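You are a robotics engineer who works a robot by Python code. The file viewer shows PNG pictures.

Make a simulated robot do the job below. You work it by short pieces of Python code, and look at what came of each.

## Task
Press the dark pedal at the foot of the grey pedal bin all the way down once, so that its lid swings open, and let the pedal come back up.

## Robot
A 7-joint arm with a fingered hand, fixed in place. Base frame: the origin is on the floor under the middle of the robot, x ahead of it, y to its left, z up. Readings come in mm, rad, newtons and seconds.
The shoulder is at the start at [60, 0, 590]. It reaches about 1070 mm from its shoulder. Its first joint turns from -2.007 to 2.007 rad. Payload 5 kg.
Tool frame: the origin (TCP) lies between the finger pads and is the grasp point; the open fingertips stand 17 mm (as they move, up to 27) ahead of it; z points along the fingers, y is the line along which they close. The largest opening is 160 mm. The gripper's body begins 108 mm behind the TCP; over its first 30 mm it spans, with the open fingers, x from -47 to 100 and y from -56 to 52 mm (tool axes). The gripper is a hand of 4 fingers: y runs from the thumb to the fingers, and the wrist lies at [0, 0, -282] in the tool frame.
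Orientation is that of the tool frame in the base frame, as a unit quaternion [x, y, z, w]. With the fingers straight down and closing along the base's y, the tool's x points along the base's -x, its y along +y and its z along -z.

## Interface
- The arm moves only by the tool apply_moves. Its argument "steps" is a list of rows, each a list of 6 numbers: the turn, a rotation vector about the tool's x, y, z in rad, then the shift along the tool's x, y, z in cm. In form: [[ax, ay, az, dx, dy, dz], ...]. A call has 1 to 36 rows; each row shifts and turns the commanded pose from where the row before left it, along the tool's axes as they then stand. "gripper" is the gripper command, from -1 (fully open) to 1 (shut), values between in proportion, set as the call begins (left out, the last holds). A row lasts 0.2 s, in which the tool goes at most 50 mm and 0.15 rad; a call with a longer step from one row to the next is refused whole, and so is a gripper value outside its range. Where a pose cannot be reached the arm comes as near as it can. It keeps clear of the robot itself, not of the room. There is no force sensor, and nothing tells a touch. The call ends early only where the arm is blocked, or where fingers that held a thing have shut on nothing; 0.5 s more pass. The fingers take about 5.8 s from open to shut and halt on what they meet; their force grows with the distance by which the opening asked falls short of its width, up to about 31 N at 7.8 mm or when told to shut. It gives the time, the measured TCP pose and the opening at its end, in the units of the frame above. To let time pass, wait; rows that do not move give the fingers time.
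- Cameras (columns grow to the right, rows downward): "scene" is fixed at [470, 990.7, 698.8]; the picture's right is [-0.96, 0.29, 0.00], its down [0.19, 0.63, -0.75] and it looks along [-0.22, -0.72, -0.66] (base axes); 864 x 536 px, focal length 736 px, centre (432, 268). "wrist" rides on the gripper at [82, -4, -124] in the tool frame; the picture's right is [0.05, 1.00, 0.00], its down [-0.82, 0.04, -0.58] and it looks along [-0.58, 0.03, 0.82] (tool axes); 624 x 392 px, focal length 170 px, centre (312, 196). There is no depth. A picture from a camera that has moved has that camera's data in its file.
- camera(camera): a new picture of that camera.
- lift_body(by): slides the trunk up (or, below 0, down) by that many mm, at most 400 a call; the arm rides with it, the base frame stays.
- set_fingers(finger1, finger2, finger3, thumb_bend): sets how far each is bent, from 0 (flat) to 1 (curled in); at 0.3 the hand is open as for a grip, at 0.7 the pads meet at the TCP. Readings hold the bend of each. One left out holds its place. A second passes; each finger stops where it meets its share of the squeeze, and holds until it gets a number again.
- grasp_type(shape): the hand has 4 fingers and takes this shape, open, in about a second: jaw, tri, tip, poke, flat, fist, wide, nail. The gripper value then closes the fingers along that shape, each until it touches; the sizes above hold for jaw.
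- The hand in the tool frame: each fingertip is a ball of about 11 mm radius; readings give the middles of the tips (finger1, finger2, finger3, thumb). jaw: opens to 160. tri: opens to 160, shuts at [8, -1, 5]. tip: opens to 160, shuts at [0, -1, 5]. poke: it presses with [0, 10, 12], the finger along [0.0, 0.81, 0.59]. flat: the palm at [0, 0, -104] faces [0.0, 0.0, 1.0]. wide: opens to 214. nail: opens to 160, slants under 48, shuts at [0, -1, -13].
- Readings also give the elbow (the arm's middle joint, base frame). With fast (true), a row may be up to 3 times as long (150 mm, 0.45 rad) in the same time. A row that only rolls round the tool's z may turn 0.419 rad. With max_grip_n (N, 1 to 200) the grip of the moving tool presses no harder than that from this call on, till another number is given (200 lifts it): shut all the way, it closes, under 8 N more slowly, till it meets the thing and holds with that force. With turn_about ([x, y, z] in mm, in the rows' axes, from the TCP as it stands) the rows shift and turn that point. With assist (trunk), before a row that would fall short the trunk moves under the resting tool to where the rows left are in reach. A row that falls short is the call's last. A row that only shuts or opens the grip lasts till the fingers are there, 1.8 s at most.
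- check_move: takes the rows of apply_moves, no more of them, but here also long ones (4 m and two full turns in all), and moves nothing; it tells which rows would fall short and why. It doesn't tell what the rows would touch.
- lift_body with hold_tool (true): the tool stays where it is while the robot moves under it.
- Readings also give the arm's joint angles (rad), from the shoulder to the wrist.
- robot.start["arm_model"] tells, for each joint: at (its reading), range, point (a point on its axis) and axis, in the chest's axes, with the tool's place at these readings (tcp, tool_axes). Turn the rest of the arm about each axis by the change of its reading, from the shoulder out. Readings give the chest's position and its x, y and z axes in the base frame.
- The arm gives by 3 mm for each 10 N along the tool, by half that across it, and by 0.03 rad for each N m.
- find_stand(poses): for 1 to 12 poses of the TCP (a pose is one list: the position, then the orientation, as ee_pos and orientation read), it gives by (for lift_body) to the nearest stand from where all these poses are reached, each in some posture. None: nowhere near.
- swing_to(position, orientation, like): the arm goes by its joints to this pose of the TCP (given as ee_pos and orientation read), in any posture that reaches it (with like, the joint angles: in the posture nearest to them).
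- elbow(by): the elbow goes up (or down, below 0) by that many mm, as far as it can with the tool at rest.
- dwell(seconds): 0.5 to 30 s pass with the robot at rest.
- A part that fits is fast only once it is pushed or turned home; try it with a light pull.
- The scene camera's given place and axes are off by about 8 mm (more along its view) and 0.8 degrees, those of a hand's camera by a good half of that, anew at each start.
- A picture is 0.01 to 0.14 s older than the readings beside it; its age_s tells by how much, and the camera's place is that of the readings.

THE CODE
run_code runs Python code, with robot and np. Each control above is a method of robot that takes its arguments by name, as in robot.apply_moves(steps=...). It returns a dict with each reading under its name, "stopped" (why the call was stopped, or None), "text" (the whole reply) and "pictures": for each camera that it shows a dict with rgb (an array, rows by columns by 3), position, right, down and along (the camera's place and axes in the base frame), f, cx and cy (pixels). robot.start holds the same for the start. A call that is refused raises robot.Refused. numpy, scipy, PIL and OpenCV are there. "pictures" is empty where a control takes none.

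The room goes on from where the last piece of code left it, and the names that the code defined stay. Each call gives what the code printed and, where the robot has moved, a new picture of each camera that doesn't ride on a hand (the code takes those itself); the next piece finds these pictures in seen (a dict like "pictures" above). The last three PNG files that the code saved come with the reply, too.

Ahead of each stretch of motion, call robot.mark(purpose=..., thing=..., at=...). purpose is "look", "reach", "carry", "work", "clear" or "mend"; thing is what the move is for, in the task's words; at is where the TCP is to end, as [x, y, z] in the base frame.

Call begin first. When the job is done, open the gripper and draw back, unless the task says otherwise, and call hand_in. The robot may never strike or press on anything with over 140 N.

Request:
begin()

```text
The code runs in /workdir/runs/start0.
t: 0.0
ee_pos: [62.3, 540.3, 295.0]
orientation: [0.0, 1.0, 0.0, 0.0]
grip_width: 160.2
shape: jaw
bend: [0.3, 0.3, 0.3, 0.3]
fingertips: [[29.5, 89.5, 8.3], [-0.2, 89.2, 7.2], [-29.9, 89.9, 6.9], [0.1, -92.0, 4.1]]
joint angles: [-1.407, 0.689, 0.202, 1.819, -0.408, 0.761, -0.037]
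elbow: [96.5, 273.0, 864.1]
trunk travel left (down, up): [-199.0, 791.0]
chest position: [-0.2, 0.3, 590.2]
chest axes: [[1.0, -0.0002, 0.0], [0.0002, 1.0, -0.0003], [0.0, 0.0003, 1.0]]
at 0 s; pictures: scene
```

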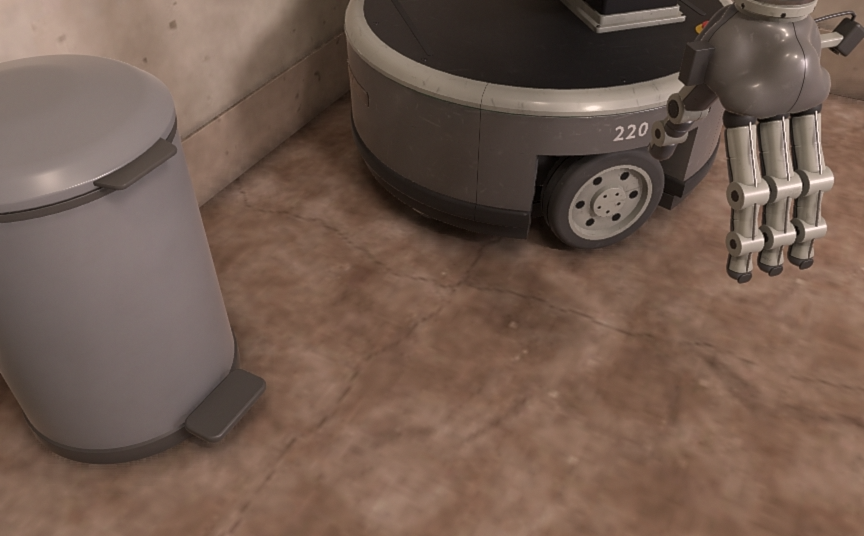

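```python
from PIL import Image
import json
s=robot.start
for k,v in s.items():
    if k not in('pictures','text'): print(k,v)
p=s['pictures']['scene']
print({k:v for k,v in p.items() if k!='rgb'})
w=robot.camera(camera='wrist')['pictures']['wrist']
print({k:v for k,v in w.items() if k!='rgb'})
Image.fromarray(w['rgb']).resize((1248,784),Image.LANCZOS).save('w.png')
im=Image.fromarray(p['rgb'])
im.crop((130,320,330,480)).resize((1200,960),Image.BICUBIC).save('ped.png')
im.crop((0,30,300,490)).resize((750,1150),Image.BICUBIC).save('bin.png')
```

```text
stopped None
t 0.0
ee_pos [62.3, 540.3, 295.0]
orientation [0.0, 1.0, 0.0, 0.0]
grip_width 160.2
shape jaw
bend [0.3, 0.3, 0.3, 0.3]
fingertips [[29.5, 89.5, 8.3], [-0.2, 89.2, 7.2], [-29.9, 89.9, 6.9], [0.1, -92.0, 4.1]]
joint angles [-1.407, 0.689, 0.202, 1.819, -0.408, 0.761, -0.037]
elbow [96.5, 273.0, 864.1]
trunk travel left (down, up) [-199.0, 791.0]
chest position [-0.2, 0.3, 590.2]
chest axes [[1.0, -0.0002, 0.0], [0.0002, 1.0, -0.0003], [0.0, 0.0003, 1.0]]
arm_model {'at': [-1.40621, 0.68888, 0.20176, 1.81863, -0.40823, 0.76114, -0.03735], 'range': [[-1.95477, 1.95477], [-0.31416, 2.70526], [-2.56563, 2.56563], [0.03491, 2.56563], [-2.86234, 2.86234], [-2.86234, 2.86234], [-3.00197, 3.00197]], 'point': [[60.0, -0.1, -99.9], [60.0, -0.2, 0.1], [72.1, 72.6, 89.7], [97.4, 273.1, 274.2], [88.5, 380.4, 198.0], [62.5, 541.2, -14.0], [62.5, 541.2, -84.0]], 'axis': [[0.0, 0.0003, -1.0], [-0.9865, 0.1638, 0.0], [0.1041, 0.6268, 0.7722], [-0.9918, 0.0079, 0.1273], [-0.097, 0.6015, -0.7929], [-0.8653, 0.0326, -0.5002], [0.0001, 0.0003, -1.0]], 'slides': [False, False, False, False, False, False, False], 'tcp': [62.5, 541.3, -295.7], 'tool_axes': [[-1.0, 0.0002, -0.0001], [0.0002, 1.0, 0.0003], [0.0001, 0.0003, -1.0]]}
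{'position': array([470. , 990.7, 698.8]), 'right': array([-0.9555,  0.2949,  0.    ]), 'down': array([ 0.1946,  0.6305, -0.7514]), 'along': array([-0.2216, -0.718 , -0.6598]), 'f': 736.3, 'cx': 432.0, 'cy': 268.0, 'age_s': 0.065}
{'position': array([-19.3, 538.4, 418. ]), 'right': array([-5.120e-02,  9.987e-01, -2.000e-04]), 'down': array([0.8158, 0.042 , 0.5769]), 'along': array([ 0.5762,  0.0293, -0.8169]), 'f': 170.4, 'cx': 312.0, 'cy': 196.0, 'age_s': 0.017}
at 0 s; pictures: w.png, ped.png, bin.png
```

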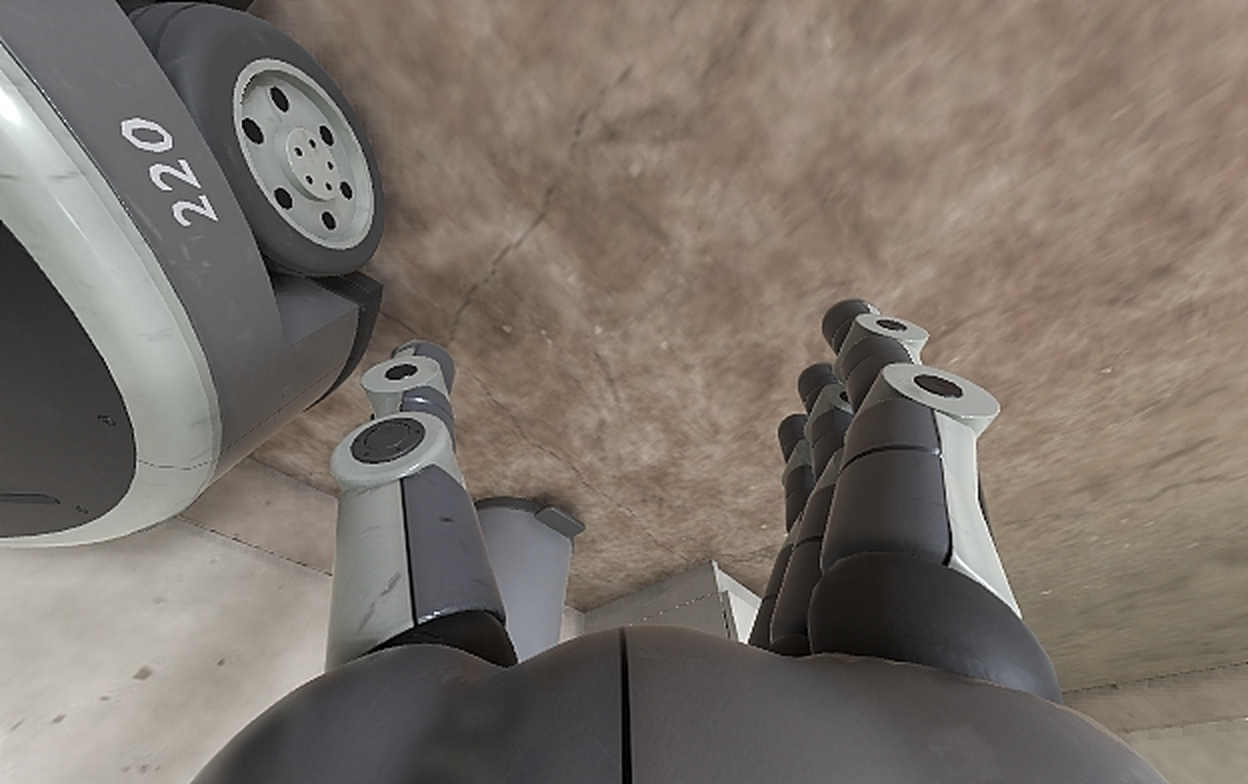

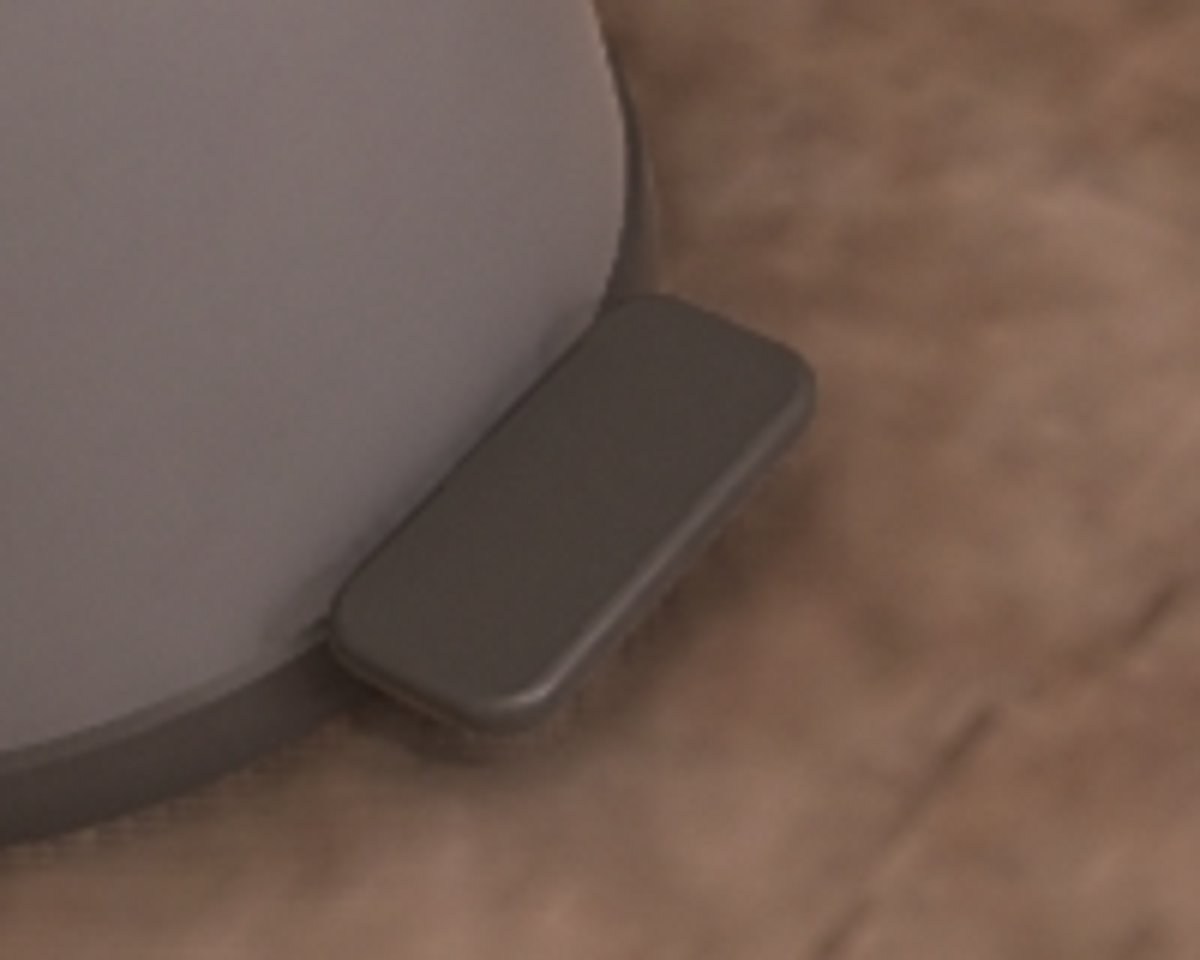

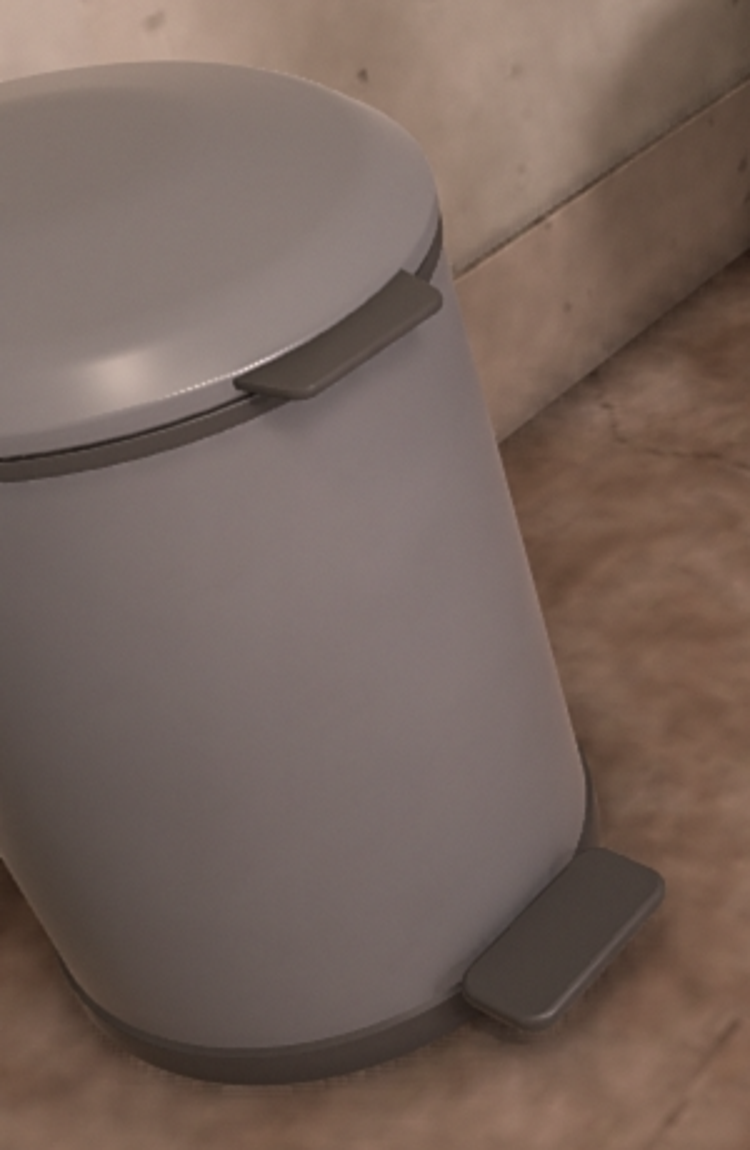

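```python
def ray(p,u,v):
    d=np.array(p['along'])+np.array(p['right'])*(u-p['cx'])/p['f']+np.array(p['down'])*(v-p['cy'])/p['f']
    return np.array(p['position'],float),d/np.linalg.norm(d)
def onz(p,u,v,z):
    o,d=ray(p,u,v); return o+d*(z-o[2])/d[2]
def proj(p,X):
    d=np.array(X)-p['position']; 
    return np.stack([p['cx']+p['f']*(d@p['right'])/(d@p['along']),p['cy']+p['f']*(d@p['down'])/(d@p['along'])],-1)
def tri(*rs):
    A=0;b=0
    for o,d in rs:
        M=np.eye(3)-np.outer(d,d);A=A+M;b=b+M@o
    X=np.linalg.solve(A,b)
    return X,[np.linalg.norm(np.cross(X-o,d)) for o,d in rs]
p0=p;w0=w
Image.fromarray(w['rgb']).crop((230,230,320,320)).resize((1080,1080),Image.BICUBIC).save('w.png')
for z in(20,30,40,50):
    print(z,[onz(p,130+a/6,320+b/6,z).round() for a,b in[(630,275),(835,370),(525,725),(310,630)]])
for a,b in [(100,1025),(150,1060),(200,1077),(270,1085),(350,1073),(420,1048),(465,1022)]:
    print(onz(p,a/2.5,30+b/2.5,0).round())
im2=np.clip((p['rgb'].astype(float)-30)*2.2,0,255).astype(np.uint8)
Image.fromarray(im2).crop((0,300,300,490)).resize((1500,950),Image.BICUBIC).save('ped.png')
```

```text
20 [array([524., 353.,  20.]), array([487., 391.,  20.]), array([553., 458.,  20.]), array([590., 425.,  20.])]
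30 [array([523., 363.,  30.]), array([487., 399.,  30.]), array([552., 466.,  30.]), array([588., 433.,  30.])]
40 [array([522., 372.,  40.]), array([487., 408.,  40.]), array([551., 474.,  40.]), array([586., 441.,  40.])]
50 [array([521., 382.,  50.]), array([487., 417.,  50.]), array([549., 482.,  50.]), array([585., 450.,  50.])]
[748. 382.   0.]
[725. 409.   0.]
[703. 425.   0.]
[674. 438.   0.]
[640. 442.  -0.]
[610. 438.   0.]
[590. 429.   0.]
at 0 s; pictures: w.png, ped.png
```

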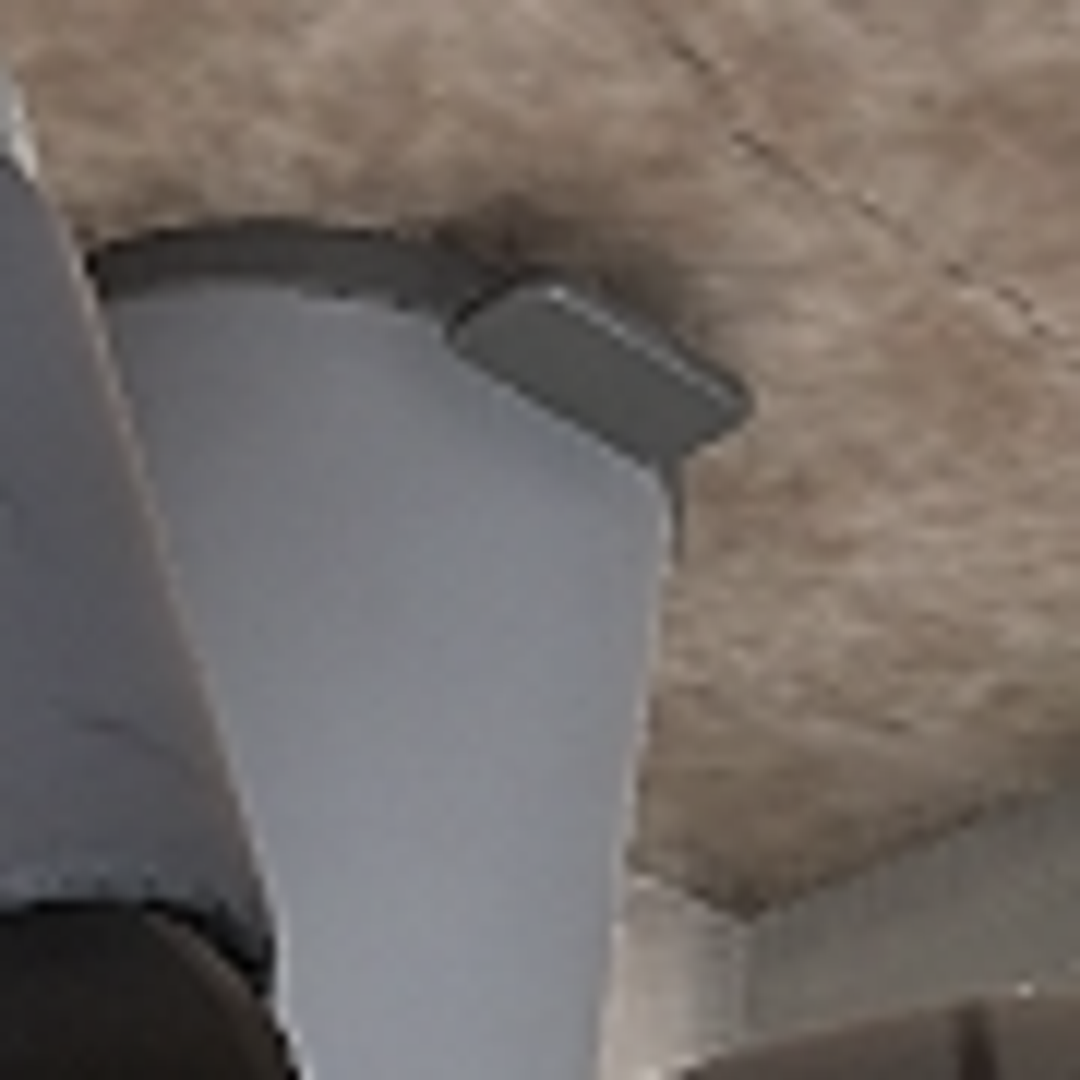

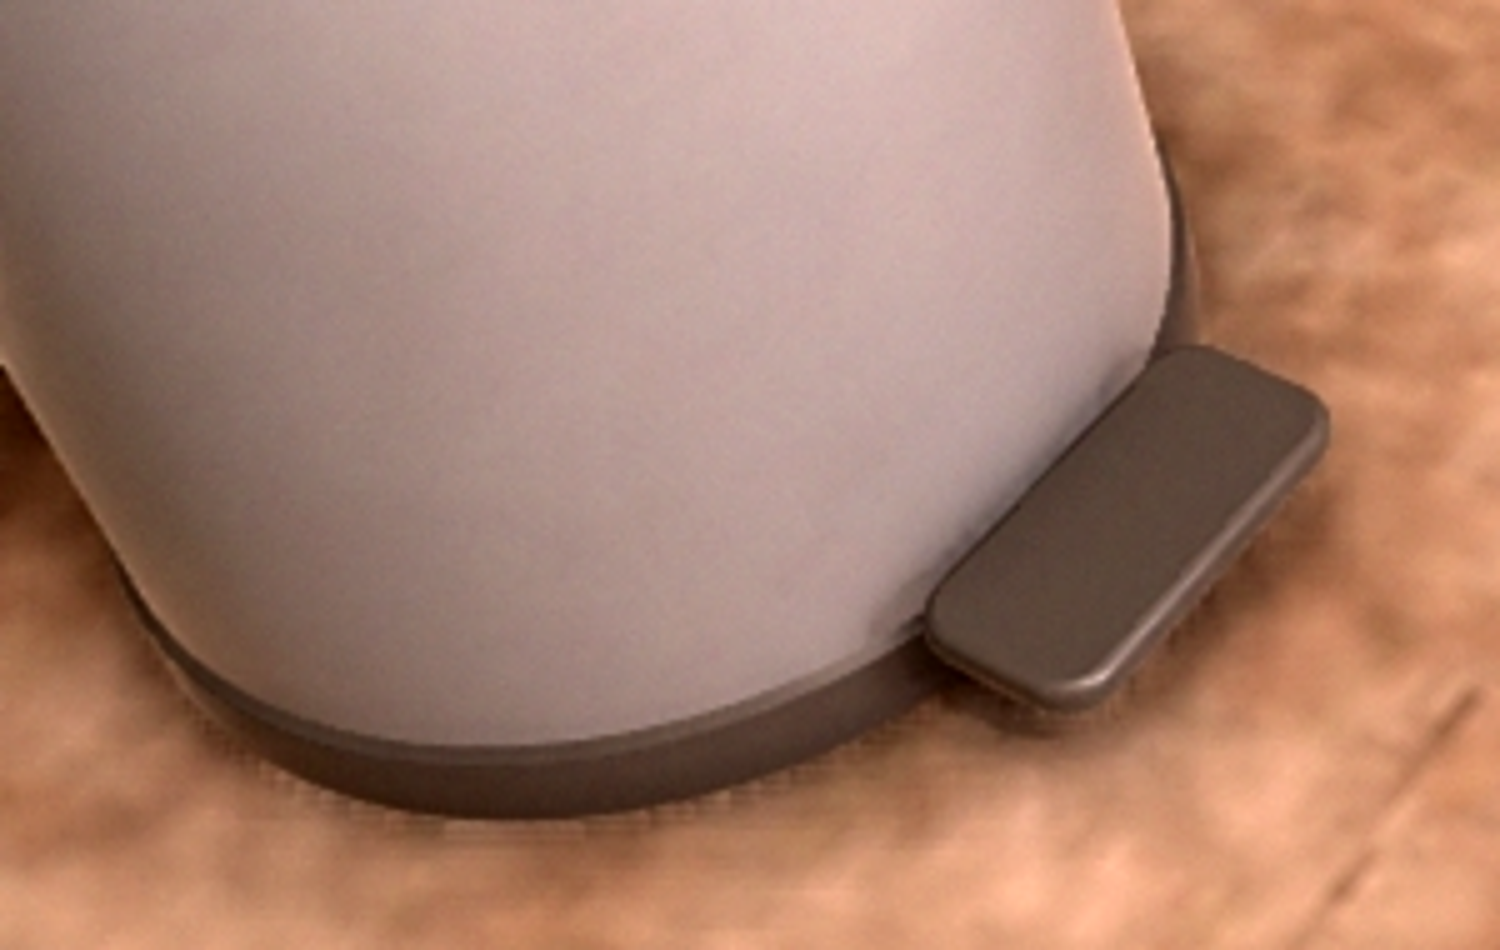

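```python
from scipy.optimize import least_squares
sc=[(630,275),(835,370),(525,725),(310,630)]
wc=[(435,338),(545,272),(765,405),(660,478)]
for (a,b),(c,d) in zip(sc,wc):
    print(tri(ray(p,130+a/6,320+b/6),ray(w,230+c/12,230+d/12)))
def circ(P):
    P=np.array(P)[:,:2]
    r=least_squares(lambda x:np.linalg.norm(P-x[:2],axis=1)-x[2],[640,320,120]);return r.x.round(1),r.fun.round(1)
A=[onz(p,a/5,300+b/5,0) for a,b in[(200,705),(300,775),(400,808),(520,820),(650,805),(800,762),(930,695),(1200,330),(1195,260)]]
B=[onz(w,230+a/12,230+b/12,0) for a,b in[(90,255),(180,228),(290,217),(400,230),(682,480)]]
print(circ(A),circ(B),circ(A+B)); print(np.round(B))
# lid
for z in (300,330,360,390):
    L=[onz(p,a/2.5,30+b/2.5,z) for a,b in[(0,459),(100,442),(200,412),(240,395),(420,270),(440,225),(437,190)]]
    print(z,circ(L),[onz(p,a/2.5,30+b/2.5,z).round() for a,b in[(402,270),(447,298),(310,398),(233,383)]])
```

```text
(array([518.05528061, 398.44048889,  57.36965177]), [np.float64(7.523622884283987), np.float64(7.523622884283956)])
(array([483.86302718, 433.40147003,  57.99590425]), [np.float64(7.303329259431684), np.float64(7.303329259431661)])
(array([545.7303162 , 495.63300677,  57.27896787]), [np.float64(6.836501512872948), np.float64(6.836501512872769)])
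(array([580.67054905, 464.08262119,  59.5927237 ]), [np.float64(5.18392459094514), np.float64(5.183924590945166)])
(array([642.5, 316.7, 124.8]), array([ 0. , -0.2,  0. ,  0.4, -0.1,  0.2, -0.3,  0.2, -0.1])) (array([650.7, 347.2, 119.6]), array([ 0.3, -0.6,  0.4, -0.1, -0. ])) (array([642. , 334.2, 113.9]), array([ 3.1, -1.4, -3.7, -5.2, -6.5, -6.1, -5.2,  8.9, 12.1, -8.6, -7. ,
       -2.2,  1.6, 20.2]))
[[554. 277.   0.]
 [538. 309.   0.]
 [531. 345.   0.]
 [536. 379.   0.]
 [673. 465.   0.]]
300 (array([670. , 227.5, 145. ]), array([ 0.1,  0.3, -0. , -0.8,  0.5,  0.4, -0.6])) [array([543., 281., 300.]), array([526., 309., 300.]), array([578., 365., 300.]), array([606., 346., 300.])]
330 (array([654.9, 284.9, 134.1]), array([ 0.1,  0.3, -0. , -0.7,  0.5,  0.4, -0.5])) [array([537., 334., 330.]), array([522., 360., 330.]), array([570., 412., 330.]), array([596., 395., 330.])]
360 (array([639.9, 342.3, 123.2]), array([ 0.1,  0.3, -0. , -0.7,  0.5,  0.3, -0.5])) [array([532., 388., 360.]), array([518., 411., 360.]), array([562., 459., 360.]), array([586., 443., 360.])]
390 (array([624.8, 399.7, 112.3]), array([ 0.1,  0.2, -0. , -0.6,  0.4,  0.3, -0.4])) [array([526., 441., 390.]), array([513., 463., 390.]), array([554., 506., 390.]), array([575., 492., 390.])]
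at 0 s; pictures: none, as the robot has not moved
```

```python
from scipy.spatial.transform import Rotation as R, Slerp
def rows_between(P0,R0,poses):
    rows=[]
    for P,Rr in poses:
        rows.append(list((R0.inv()*Rr).as_rotvec())+list(R0.inv().apply(np.array(P)-P0)/10))
        P0,R0=np.array(P,float),Rr
    return [[float(x) for x in r] for r in rows]
def line(P0,R0,P1,R1,n,ease=False):
    sl=Slerp([0,1],R.concatenate([R0,R1]));out=[]
    for i in range(1,n+1):
        t=i/n
        if ease:t=0.5*t+0.5*(3*t*t-2*t**3)
        t=min(t,1)
        out.append((np.array(P0)+(np.array(P1)-P0)*t,sl(t)))
    return out
n=np.array([-0.71,0.70,0]);n/=np.linalg.norm(n);up=np.array([0,0,1.])
def ori(th):
    z=-n*np.sin(th)-up*np.cos(th); x=n*np.cos(th)-up*np.sin(th)
    return R.from_matrix(np.c_[x,np.cross(z,x),z])
P0=np.array(s['ee_pos']);R0=R.from_quat(s['orientation'])
R1=ori(np.radians(28))
P1=np.array([505,468,130.]);P2=np.array([530,445,25.])
print(robot.check_move(steps=rows_between(P0,R0,line(P0,R0,P1,R1,14,True)+line(P1,R1,P2,R1,5)))['text'])
robot.mark(purpose='reach',thing='dark pedal of the grey pedal bin',at=[530,445,70])
r=robot.grasp_type(shape='poke');print(r['text'])
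w=robot.camera(camera='wrist')['pictures']['wrist']
Image.fromarray(w['rgb']).resize((1248,784),Image.LANCZOS).save('w.png')
```

```text
every row is in reach
fingertips at the last pose, as now bent (base frame): [[577.0, 526.0, 4.0], [595.0, 508.0, 18.0], [614.0, 489.0, 32.0], [467.0, 379.0, 21.0]]
t: 1.6
ee_pos: [62.2, 540.3, 295.2]
orientation: [0.0, 1.0, 0.0, 0.0]
grip_width: 0.2
shape: poke
bend: [0.81, 0.78, 0.81, 0.9]
fingertips: [[30.0, 13.3, -38.5], [0.6, 15.6, -33.2], [-30.7, 13.1, -38.2], [-0.2, 3.0, 2.9]]
joint angles: [-1.407, 0.688, 0.202, 1.819, -0.408, 0.761, -0.037]
elbow: [96.0, 274.3, 866.0]
trunk travel left (down, up): [-199.0, 791.0]
chest position: [-0.2, 0.3, 590.2]
chest axes: [[1.0, 0.0, 0.0], [0.0, 1.0, -0.0003], [0.0, 0.0003, 1.0]]
at 2 s; pictures: scene, w.png
```

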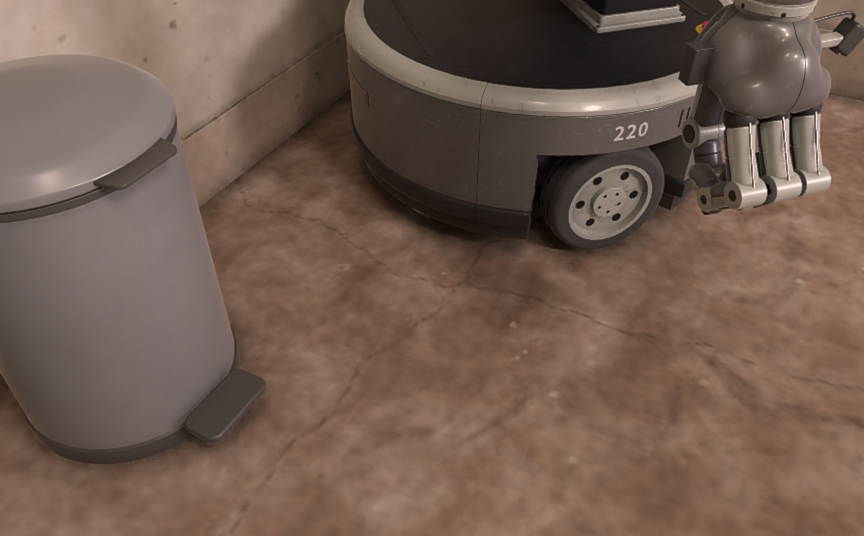

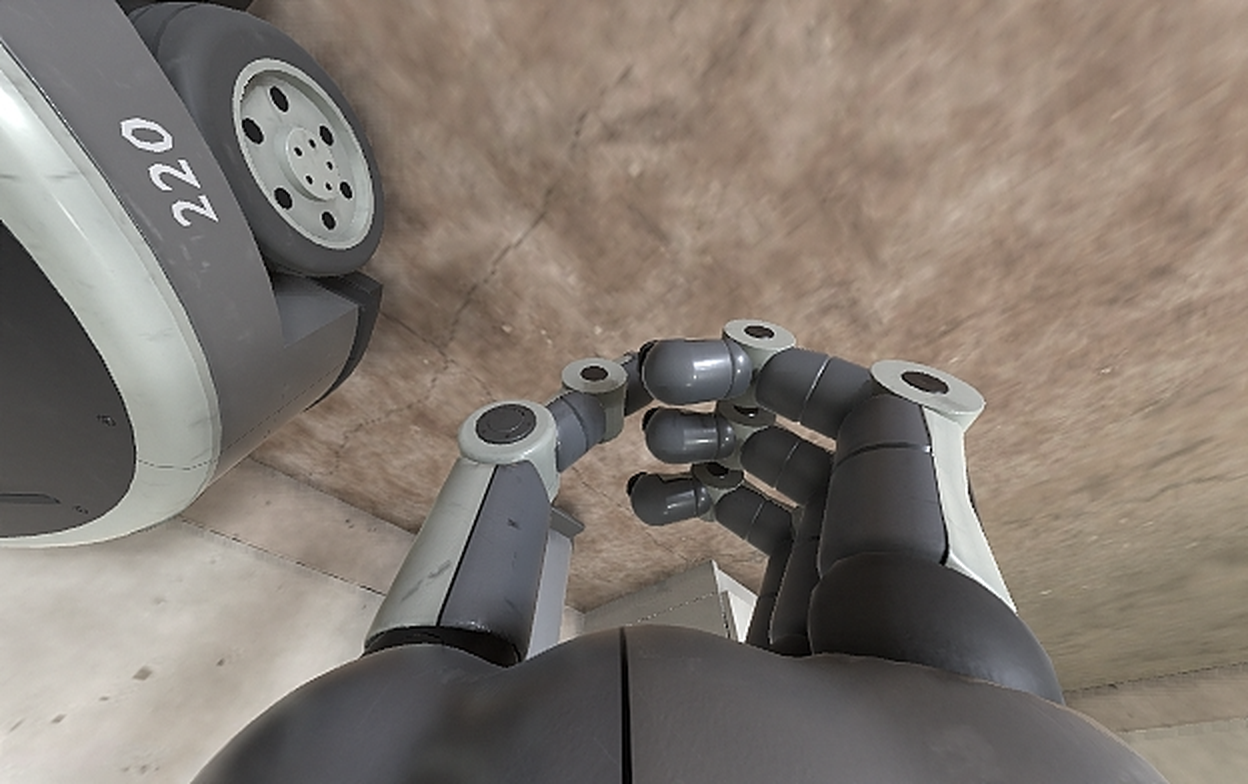

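```python
R1=ori(np.radians(27))
P1=np.array([508,466,125.])
robot.mark(purpose='reach',thing='dark pedal of the grey pedal bin',at=P1.tolist())
P0=np.array(r['ee_pos']);R0=R.from_quat(r['orientation'])
rows=rows_between(P0,R0,line(P0,R0,P1,R1,13,True))
print(np.linalg.norm(np.array(rows)[:,3:],axis=1).max())
r=robot.apply_moves(steps=rows);print(r['text'])
w1=robot.camera(camera='wrist')['pictures']['wrist']
p1=robot.camera(camera='scene')['pictures']['scene']
r1=r
Image.fromarray(w1['rgb']).resize((1248,784),Image.LANCZOS).save('w.png')
Image.fromarray(w1['rgb']).crop((232,90,392,230)).resize((1280,1120),Image.BICUBIC).save('w2.png')
```

```text
4.638109938042213
t: 4.7
ee_pos: [507.7, 466.4, 124.5]
orientation: [0.368, 0.9, -0.09, 0.217]
grip_width: 0.2
shape: poke
bend: [0.81, 0.81, 0.81, 0.35]
fingertips: [[30.0, 14.1, -39.3], [0.9, 15.1, -40.0], [-29.5, 14.2, -39.2], [-0.1, -0.4, 4.0]]
joint angles: [-1.159, 1.319, -0.274, 1.162, -0.513, 0.958, 0.213]
elbow: [223.1, 348.7, 647.4]
joints allow a turn about the tool's z of: [3.491, -3.491]
trunk travel left (down, up): [-199.0, 791.0]
chest position: [-0.2, 0.3, 590.2]
chest axes: [[1.0, 0.0, -0.0001], [0.0, 1.0, -0.0003], [0.0001, 0.0003, 1.0]]
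at 5 s; pictures: scene, w.png, w2.png
```

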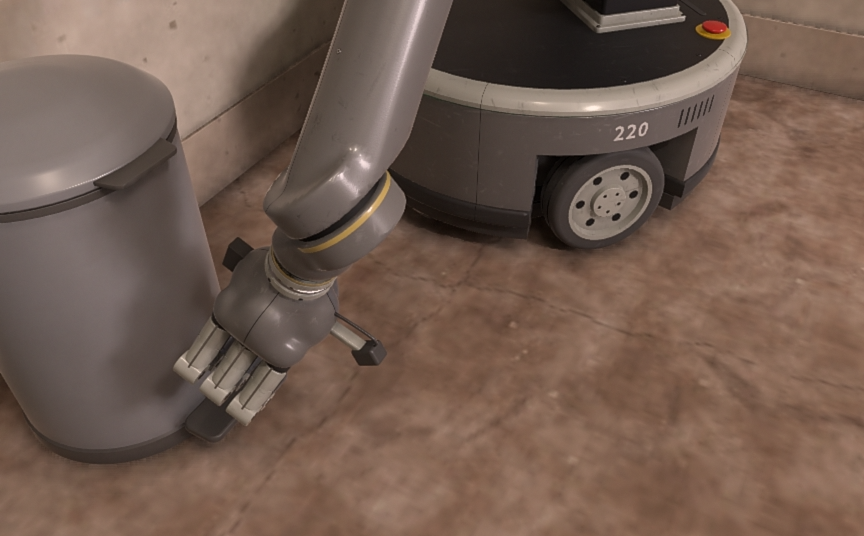

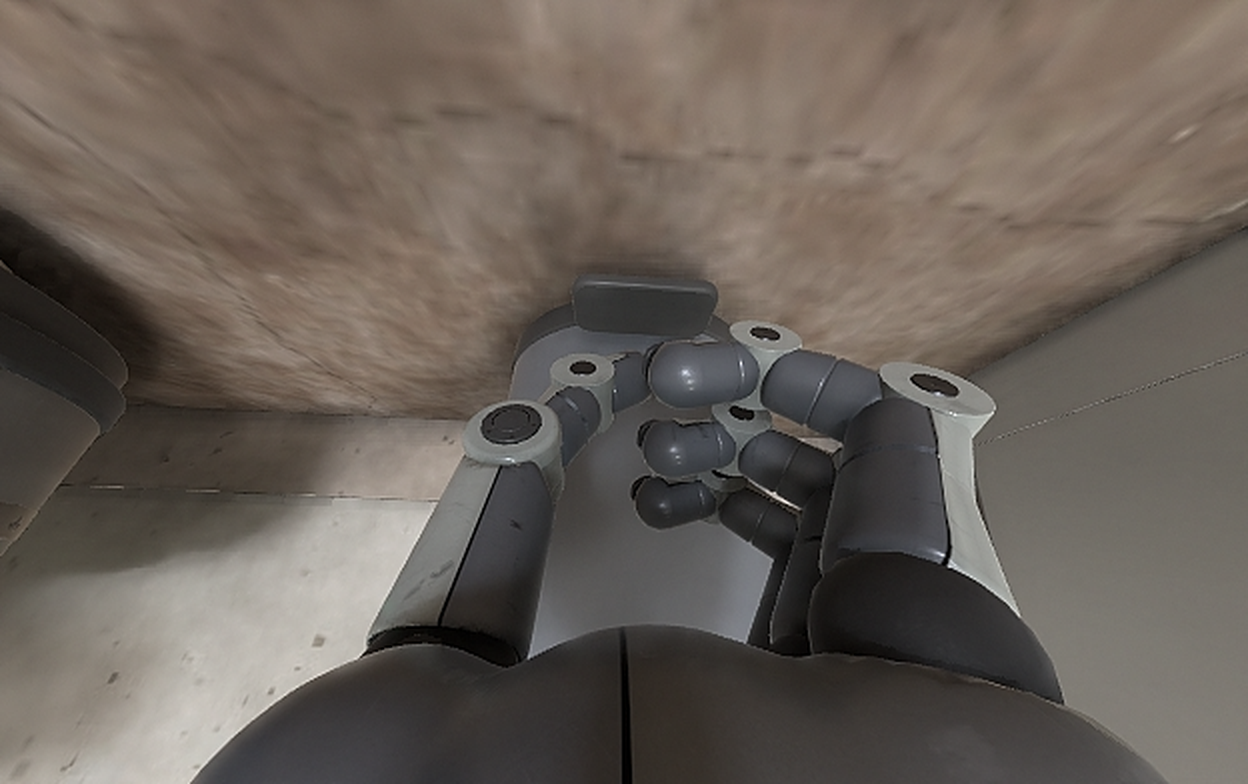

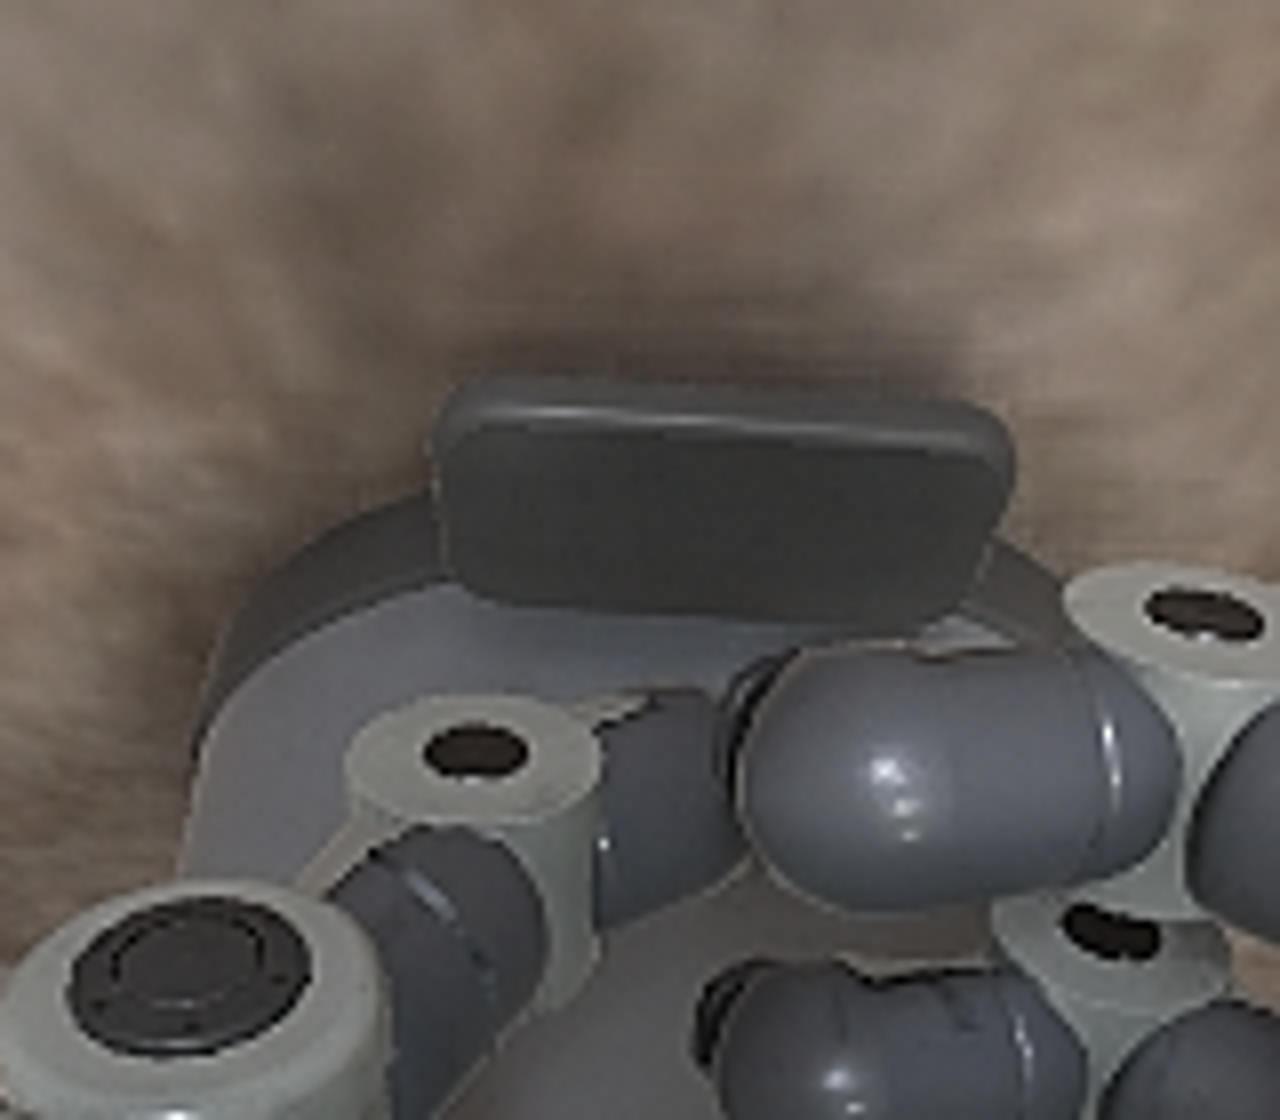

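```python
import cv2
wc1=[(450,600),(428,418),(1028,452),(965,628)]
for (a,b),(c,d),(e,f) in zip(sc,wc,wc1):
    A_,B_,C_=ray(p0,130+a/6,320+b/6),ray(w0,230+c/12,230+d/12),ray(w1,232+e/8,90+f/8)
    print([ (np.round(t[0]),np.round(t[1],1)) for t in (tri(A_,C_),tri(B_,C_),tri(A_,B_,C_))])
xs=np.arange(0,800,1.5);ys=np.arange(100,850,1.5)
G=np.stack(list(np.meshgrid(xs,ys))+[np.zeros((len(ys),len(xs)))],-1)
def ortho(p):
    uv=proj(p,G).astype(np.float32)-0.5
    o=cv2.remap(p['rgb'],uv[...,0],uv[...,1],cv2.INTER_CUBIC)
    o[((G-p['position'])@p['along'])<1]=0
    return o
O=[ortho(q) for q in(p0,w0,w1)]
Image.fromarray(np.clip((np.hstack(O).astype(float)-50)*2,0,255).astype(np.uint8)).save('o.png')
def hp(o):
    g=cv2.cvtColor(o,cv2.COLOR_RGB2GRAY).astype(np.float32)
    return cv2.GaussianBlur(g,(0,0),1.2)-cv2.GaussianBlur(g,(0,0),10)
H=[hp(o) for o in O]
M=[]
for j in(1,2):
  for cy in range(50,len(ys)-50,35):
    for cx in range(50,len(xs)-50,35):
        T=H[0][cy-24:cy+25,cx-24:cx+25]
        if O[0][cy-30:cy+31,cx-30:cx+31].min()==0 or O[j][cy-30:cy+31,cx-30:cx+31].min()==0: continue
        m=cv2.matchTemplate(H[j][cy-49:cy+50,cx-49:cx+50],T,cv2.TM_CCOEFF_NORMED)
        _,mx,_,l=cv2.minMaxLoc(m)
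        if mx>0.75:
            M.append((j,xs[cx],ys[cy],(l[0]-25)*1.5,(l[1]-25)*1.5,round(mx,2)))
print(np.array(M))
```

```text
[(array([520., 406.,  65.]), array([7.6, 7.6])), (array([531., 399.,  45.]), array([2.5, 2.5])), (array([522., 400.,  56.]), array([10.1,  6.4,  6.8]))]
[(array([485., 447.,  77.]), array([4.9, 4.9])), (array([497., 433.,  46.]), array([4.4, 4.4])), (array([488., 435.,  58.]), array([8.6, 8. , 6.7]))]
[(array([546., 499.,  67.]), array([2.8, 2.8])), (array([561., 497.,  46.]), array([4.4, 4.4])), (array([547., 497.,  59.]), array([6.5, 7.9, 3.9]))]
[(array([581., 468.,  64.]), array([5.2, 5.2])), (array([593., 466.,  49.]), array([1., 1.])), (array([581., 467.,  60.]), array([6.9, 4.2, 4.4]))]
[[  1.   127.5  280.    15.    24.     0.97]
 [  1.   442.5  280.    12.    25.5    0.81]
 [  1.    75.   332.5   16.5   22.5    0.98]
 [  1.   127.5  332.5   15.    22.5    0.97]
 [  1.   180.   332.5   15.    24.     0.97]
 [  1.   232.5  332.5   13.5   24.     0.96]
 [  1.   285.   332.5   13.5   24.     0.98]
 [  1.   337.5  332.5   13.5   24.     0.98]
 [  1.   390.   332.5   12.    24.     0.97]
 [  1.   442.5  332.5   12.    24.     0.97]
 [  1.   600.   332.5   18.    16.5    0.8 ]
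 [  1.    75.   385.    15.    22.5    0.98]
 [  1.   127.5  385.    15.    22.5    0.96]
 [  1.   180.   385.    13.5   22.5    0.96]
 [  1.   232.5  385.    13.5   22.5    0.98]
 [  1.   285.   385.    13.5   22.5    0.98]
 [  1.   337.5  385.    12.    22.5    0.96]
 [  1.   390.   385.    12.    22.5    0.97]
 [  1.   442.5  385.    12.    22.5    0.96]
 [  1.    75.   437.5   15.    21.     0.98]
 [  1.   127.5  437.5   13.5   21.     0.98]
 [  1.   180.   437.5   13.5   21.     0.97]
 [  1.   232.5  437.5   13.5   21.     0.98]
 [  1.   285.   437.5   13.5   21.     0.97]
 [  1.   337.5  437.5   12.    22.5    0.98]
 [  1.   390.   437.5   12.    22.5    0.98]
 [  1.   442.5  437.5   12.    22.5    0.97]
 [  1.    75.   490.    13.5   21.     0.98]
 [  1.   127.5  490.    13.5   21.     0.99]
 [  1.   180.   490.    13.5   21.     0.99]
 [  1.   232.5  490.    13.5   21.     0.99]
 [  1.   285.   490.    12.    21.     0.98]
 [  1.   337.5  490.    12.    21.     0.98]
 [  1.   390.   490.    12.    22.5    0.98]
 [  1.   442.5  490.    12.    22.5    0.97]
 [  1.   495.   490.    12.    22.5    0.96]
 [  1.   547.5  490.    13.5   22.5    0.9 ]
 [  1.    75.   542.5   13.5   19.5    0.99]
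 [  1.   127.5  542.5   13.5   19.5    0.99]
 [  1.   180.   542.5   13.5   19.5    0.98]
 [  1.   232.5  542.5   13.5   21.     0.98]
 [  1.   285.   542.5   12.    21.     0.98]
 [  1.   337.5  542.5   12.    21.     0.98]
 [  1.   390.   542.5   12.    21.     0.97]
 [  1.    75.   595.    13.5   19.5    0.98]
 [  1.   127.5  595.    13.5   19.5    0.98]
 [  1.   180.   595.    12.    19.5    0.98]
 [  1.   232.5  595.    12.    21.     0.96]
 [  1.    75.   647.5   12.    19.5    0.9 ]
 [  2.   337.5  175.    19.5   21.     0.98]
 [  2.   390.   175.    18.    21.     0.97]
 [  2.   442.5  175.    18.    21.     0.97]
 [  2.   495.   175.    18.    19.5    0.77]
 [  2.   337.5  227.5   19.5   19.5    0.98]
 [  2.   390.   227.5   18.    19.5    0.98]
 [  2.   442.5  227.5   16.5   19.5    0.98]
 [  2.   337.5  280.    18.    18.     0.98]
 [  2.   390.   280.    16.5   18.     0.98]
 [  2.   442.5  280.    16.5   18.     0.96]
 [  2.   390.   332.5   16.5   18.     0.98]
 [  2.   442.5  332.5   16.5   18.     0.95]
 [  2.   442.5  385.    15.    16.5    0.86]
 [  2.   547.5  490.    15.    18.     0.89]]
at 5 s; pictures: o.png
```

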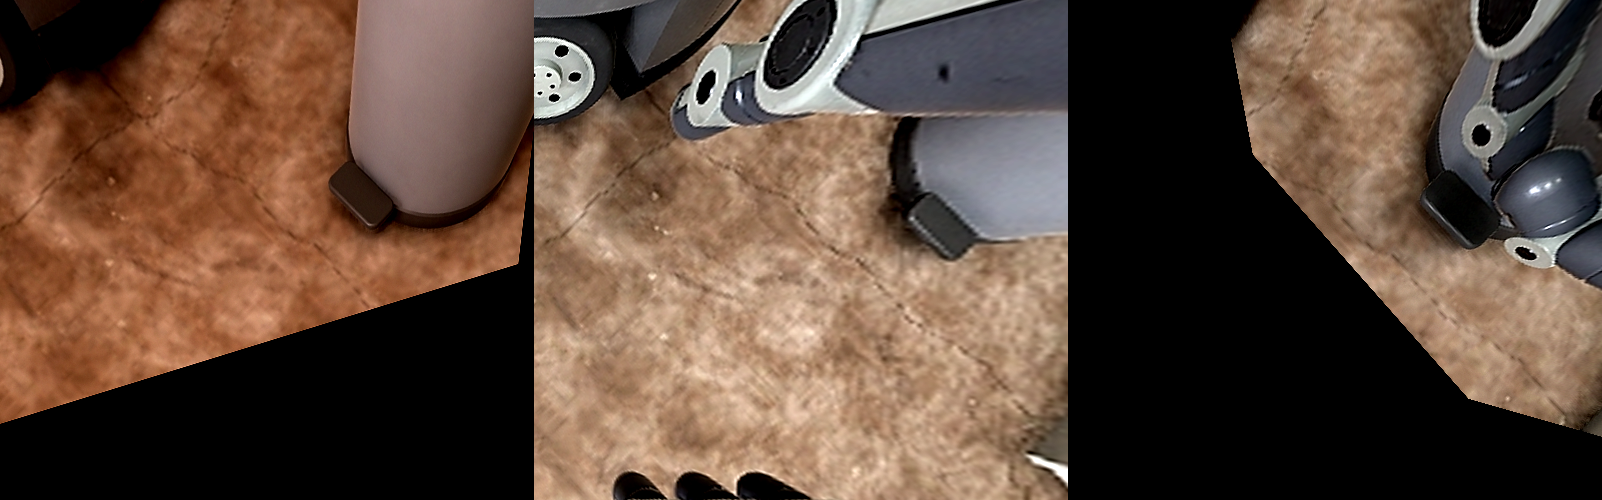

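```python
def adj(p,x):
    A=np.c_[p['right'],p['down'],p['along']]
    A2=A@R.from_rotvec(x[:3]).as_matrix()
    q=dict(p);q['right'],q['down'],q['along']=A2.T;q['position']=p['position']+A@x[3:6];return q
cams=[p0,w0,w1]
obs=[(j,proj(p0,[x,y,0]),proj(cams[j],[x+dx,y+dy,0])) for j,x,y,dx,dy,c in M if c>0.94]
def res(x):
    c=[adj(p0,x[:6]),adj(w0,x[6:]),adj(w1,x[6:])]
    e=[(onz(c[0],*a,0)-onz(c[j],*b,0))[:2]/1.0 for j,a,b in obs]
    return np.r_[np.ravel(e),x[:3]/0.01,x[3:6]/8,x[6:9]/0.006,x[9:]/3]
sol=least_squares(res,np.zeros(12),x_scale=[.01]*3+[5]*3+[.01]*3+[5]*3);X=sol.x
print(X.round(4),np.std(sol.fun))
cs=[adj(p0,X[:6]),adj(w0,X[6:]),adj(w1,X[6:])]
C=[]
for (a,b),(c,d),(e,f) in zip(sc,wc,wc1):
    t=tri(ray(cs[0],130+a/6,320+b/6),ray(cs[1],230+c/12,230+d/12),ray(cs[2],232+e/8,90+f/8));C.append(t[0]);print(t[0].round(1),np.round(t[1],1))
C=np.array(C);print(C.mean(0))
print(circ([onz(cs[0],a/5,300+b/5,0) for a,b in[(200,705),(300,775),(400,808),(520,820),(650,805),(800,762),(930,695),(1200,330),(1195,260)]]))
for z in (330,340,350,360):
    L=[onz(cs[0],a/2.5,30+b/2.5,z) for a,b in[(0,459),(100,442),(200,412),(240,395),(420,270),(440,225),(437,190)]]
    print(z,circ(L)[0])
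```

```text
[-7.6000e-03 -4.8000e-03  0.0000e+00 -2.5772e+00  5.1472e+00 -7.0826e+00
  1.7000e-03 -9.2000e-03 -5.0000e-04 -2.5956e+00 -4.6820e-01 -1.0480e+00] 0.46345573762211195
[531.7 390.   41.9] [1.2 1.  0.4]
[497.  425.8  43.6] [0.2 2.1 2. ]
[560.7 490.2  43.4] [0.4 2.1 2.3]
[596.1 458.1  44.3] [0.7 1.5 0.9]
[546.3674852  441.03098819  43.29000119]
(array([653. , 331.1, 124.5]), array([ 0.1, -0.2, -0.1,  0.3, -0.2,  0.2, -0.2,  0.3, -0.2]))
330 [661.5 300.7 131.7]
340 [656.4 319.6 128.1]
350 [651.4 338.4 124.6]
360 [646.3 357.3 121. ]
at 5 s; pictures: none, as the robot has not moved
```

```python
Pa=np.array([539.5,447.5,66.]);Pb=np.array([539.5,447.5,33.])
robot.mark(purpose='work',thing='dark pedal of the grey pedal bin',at=Pb.tolist())
pts=[[518,460,112],[530,453,96],[537.5,448.7,80],Pa]+[[539.5,447.5,z] for z in (58,52,46,41,37,33)]
r=robot.apply_moves(steps=rows_between(P1,R1,[(np.array(q,float),R1) for q in pts]));print(r['text'])
def look():
    w=robot.camera(camera='wrist')['pictures']['wrist']
    p=robot.camera(camera='scene')['pictures']['scene']
    Image.fromarray(w['rgb']).crop((212,110,412,290)).resize((1200,1080),Image.BICUBIC).save('w2.png')
    Image.fromarray(p['rgb']).crop((130,320,330,480)).resize((1200,960),Image.BICUBIC).save('ped.png')
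    return w,p
def tip(r): return np.array(r['ee_pos'])+R.from_quat(r['orientation']).apply(r['fingertips'][3])
print(tip(r))
w2,p2=look();r2=r
```

```text
t: 7.2
ee_pos: [541.6, 449.6, 35.0]
orientation: [0.367, 0.9, -0.088, 0.219]
grip_width: 0.2
shape: poke
bend: [0.81, 0.81, 0.81, 0.35]
fingertips: [[30.0, 14.1, -39.3], [0.9, 15.1, -40.0], [-29.5, 14.2, -39.2], [0.6, 0.9, 4.2]]
joint angles: [-1.082, 1.543, -0.272, 0.944, -0.51, 0.929, 0.215]
elbow: [250.1, 336.3, 563.9]
joints allow a turn about the tool's z of: [3.316, -3.316]
trunk travel left (down, up): [-199.0, 791.0]
chest position: [-0.3, 0.1, 590.0]
chest axes: [[1.0, -0.0001, 0.0003], [0.0001, 1.0, 0.0], [-0.0003, 0.0, 1.0]]
[543.23188384 449.27692289  30.9946815 ]
at 7 s; pictures: scene, w2.png, ped.png
```

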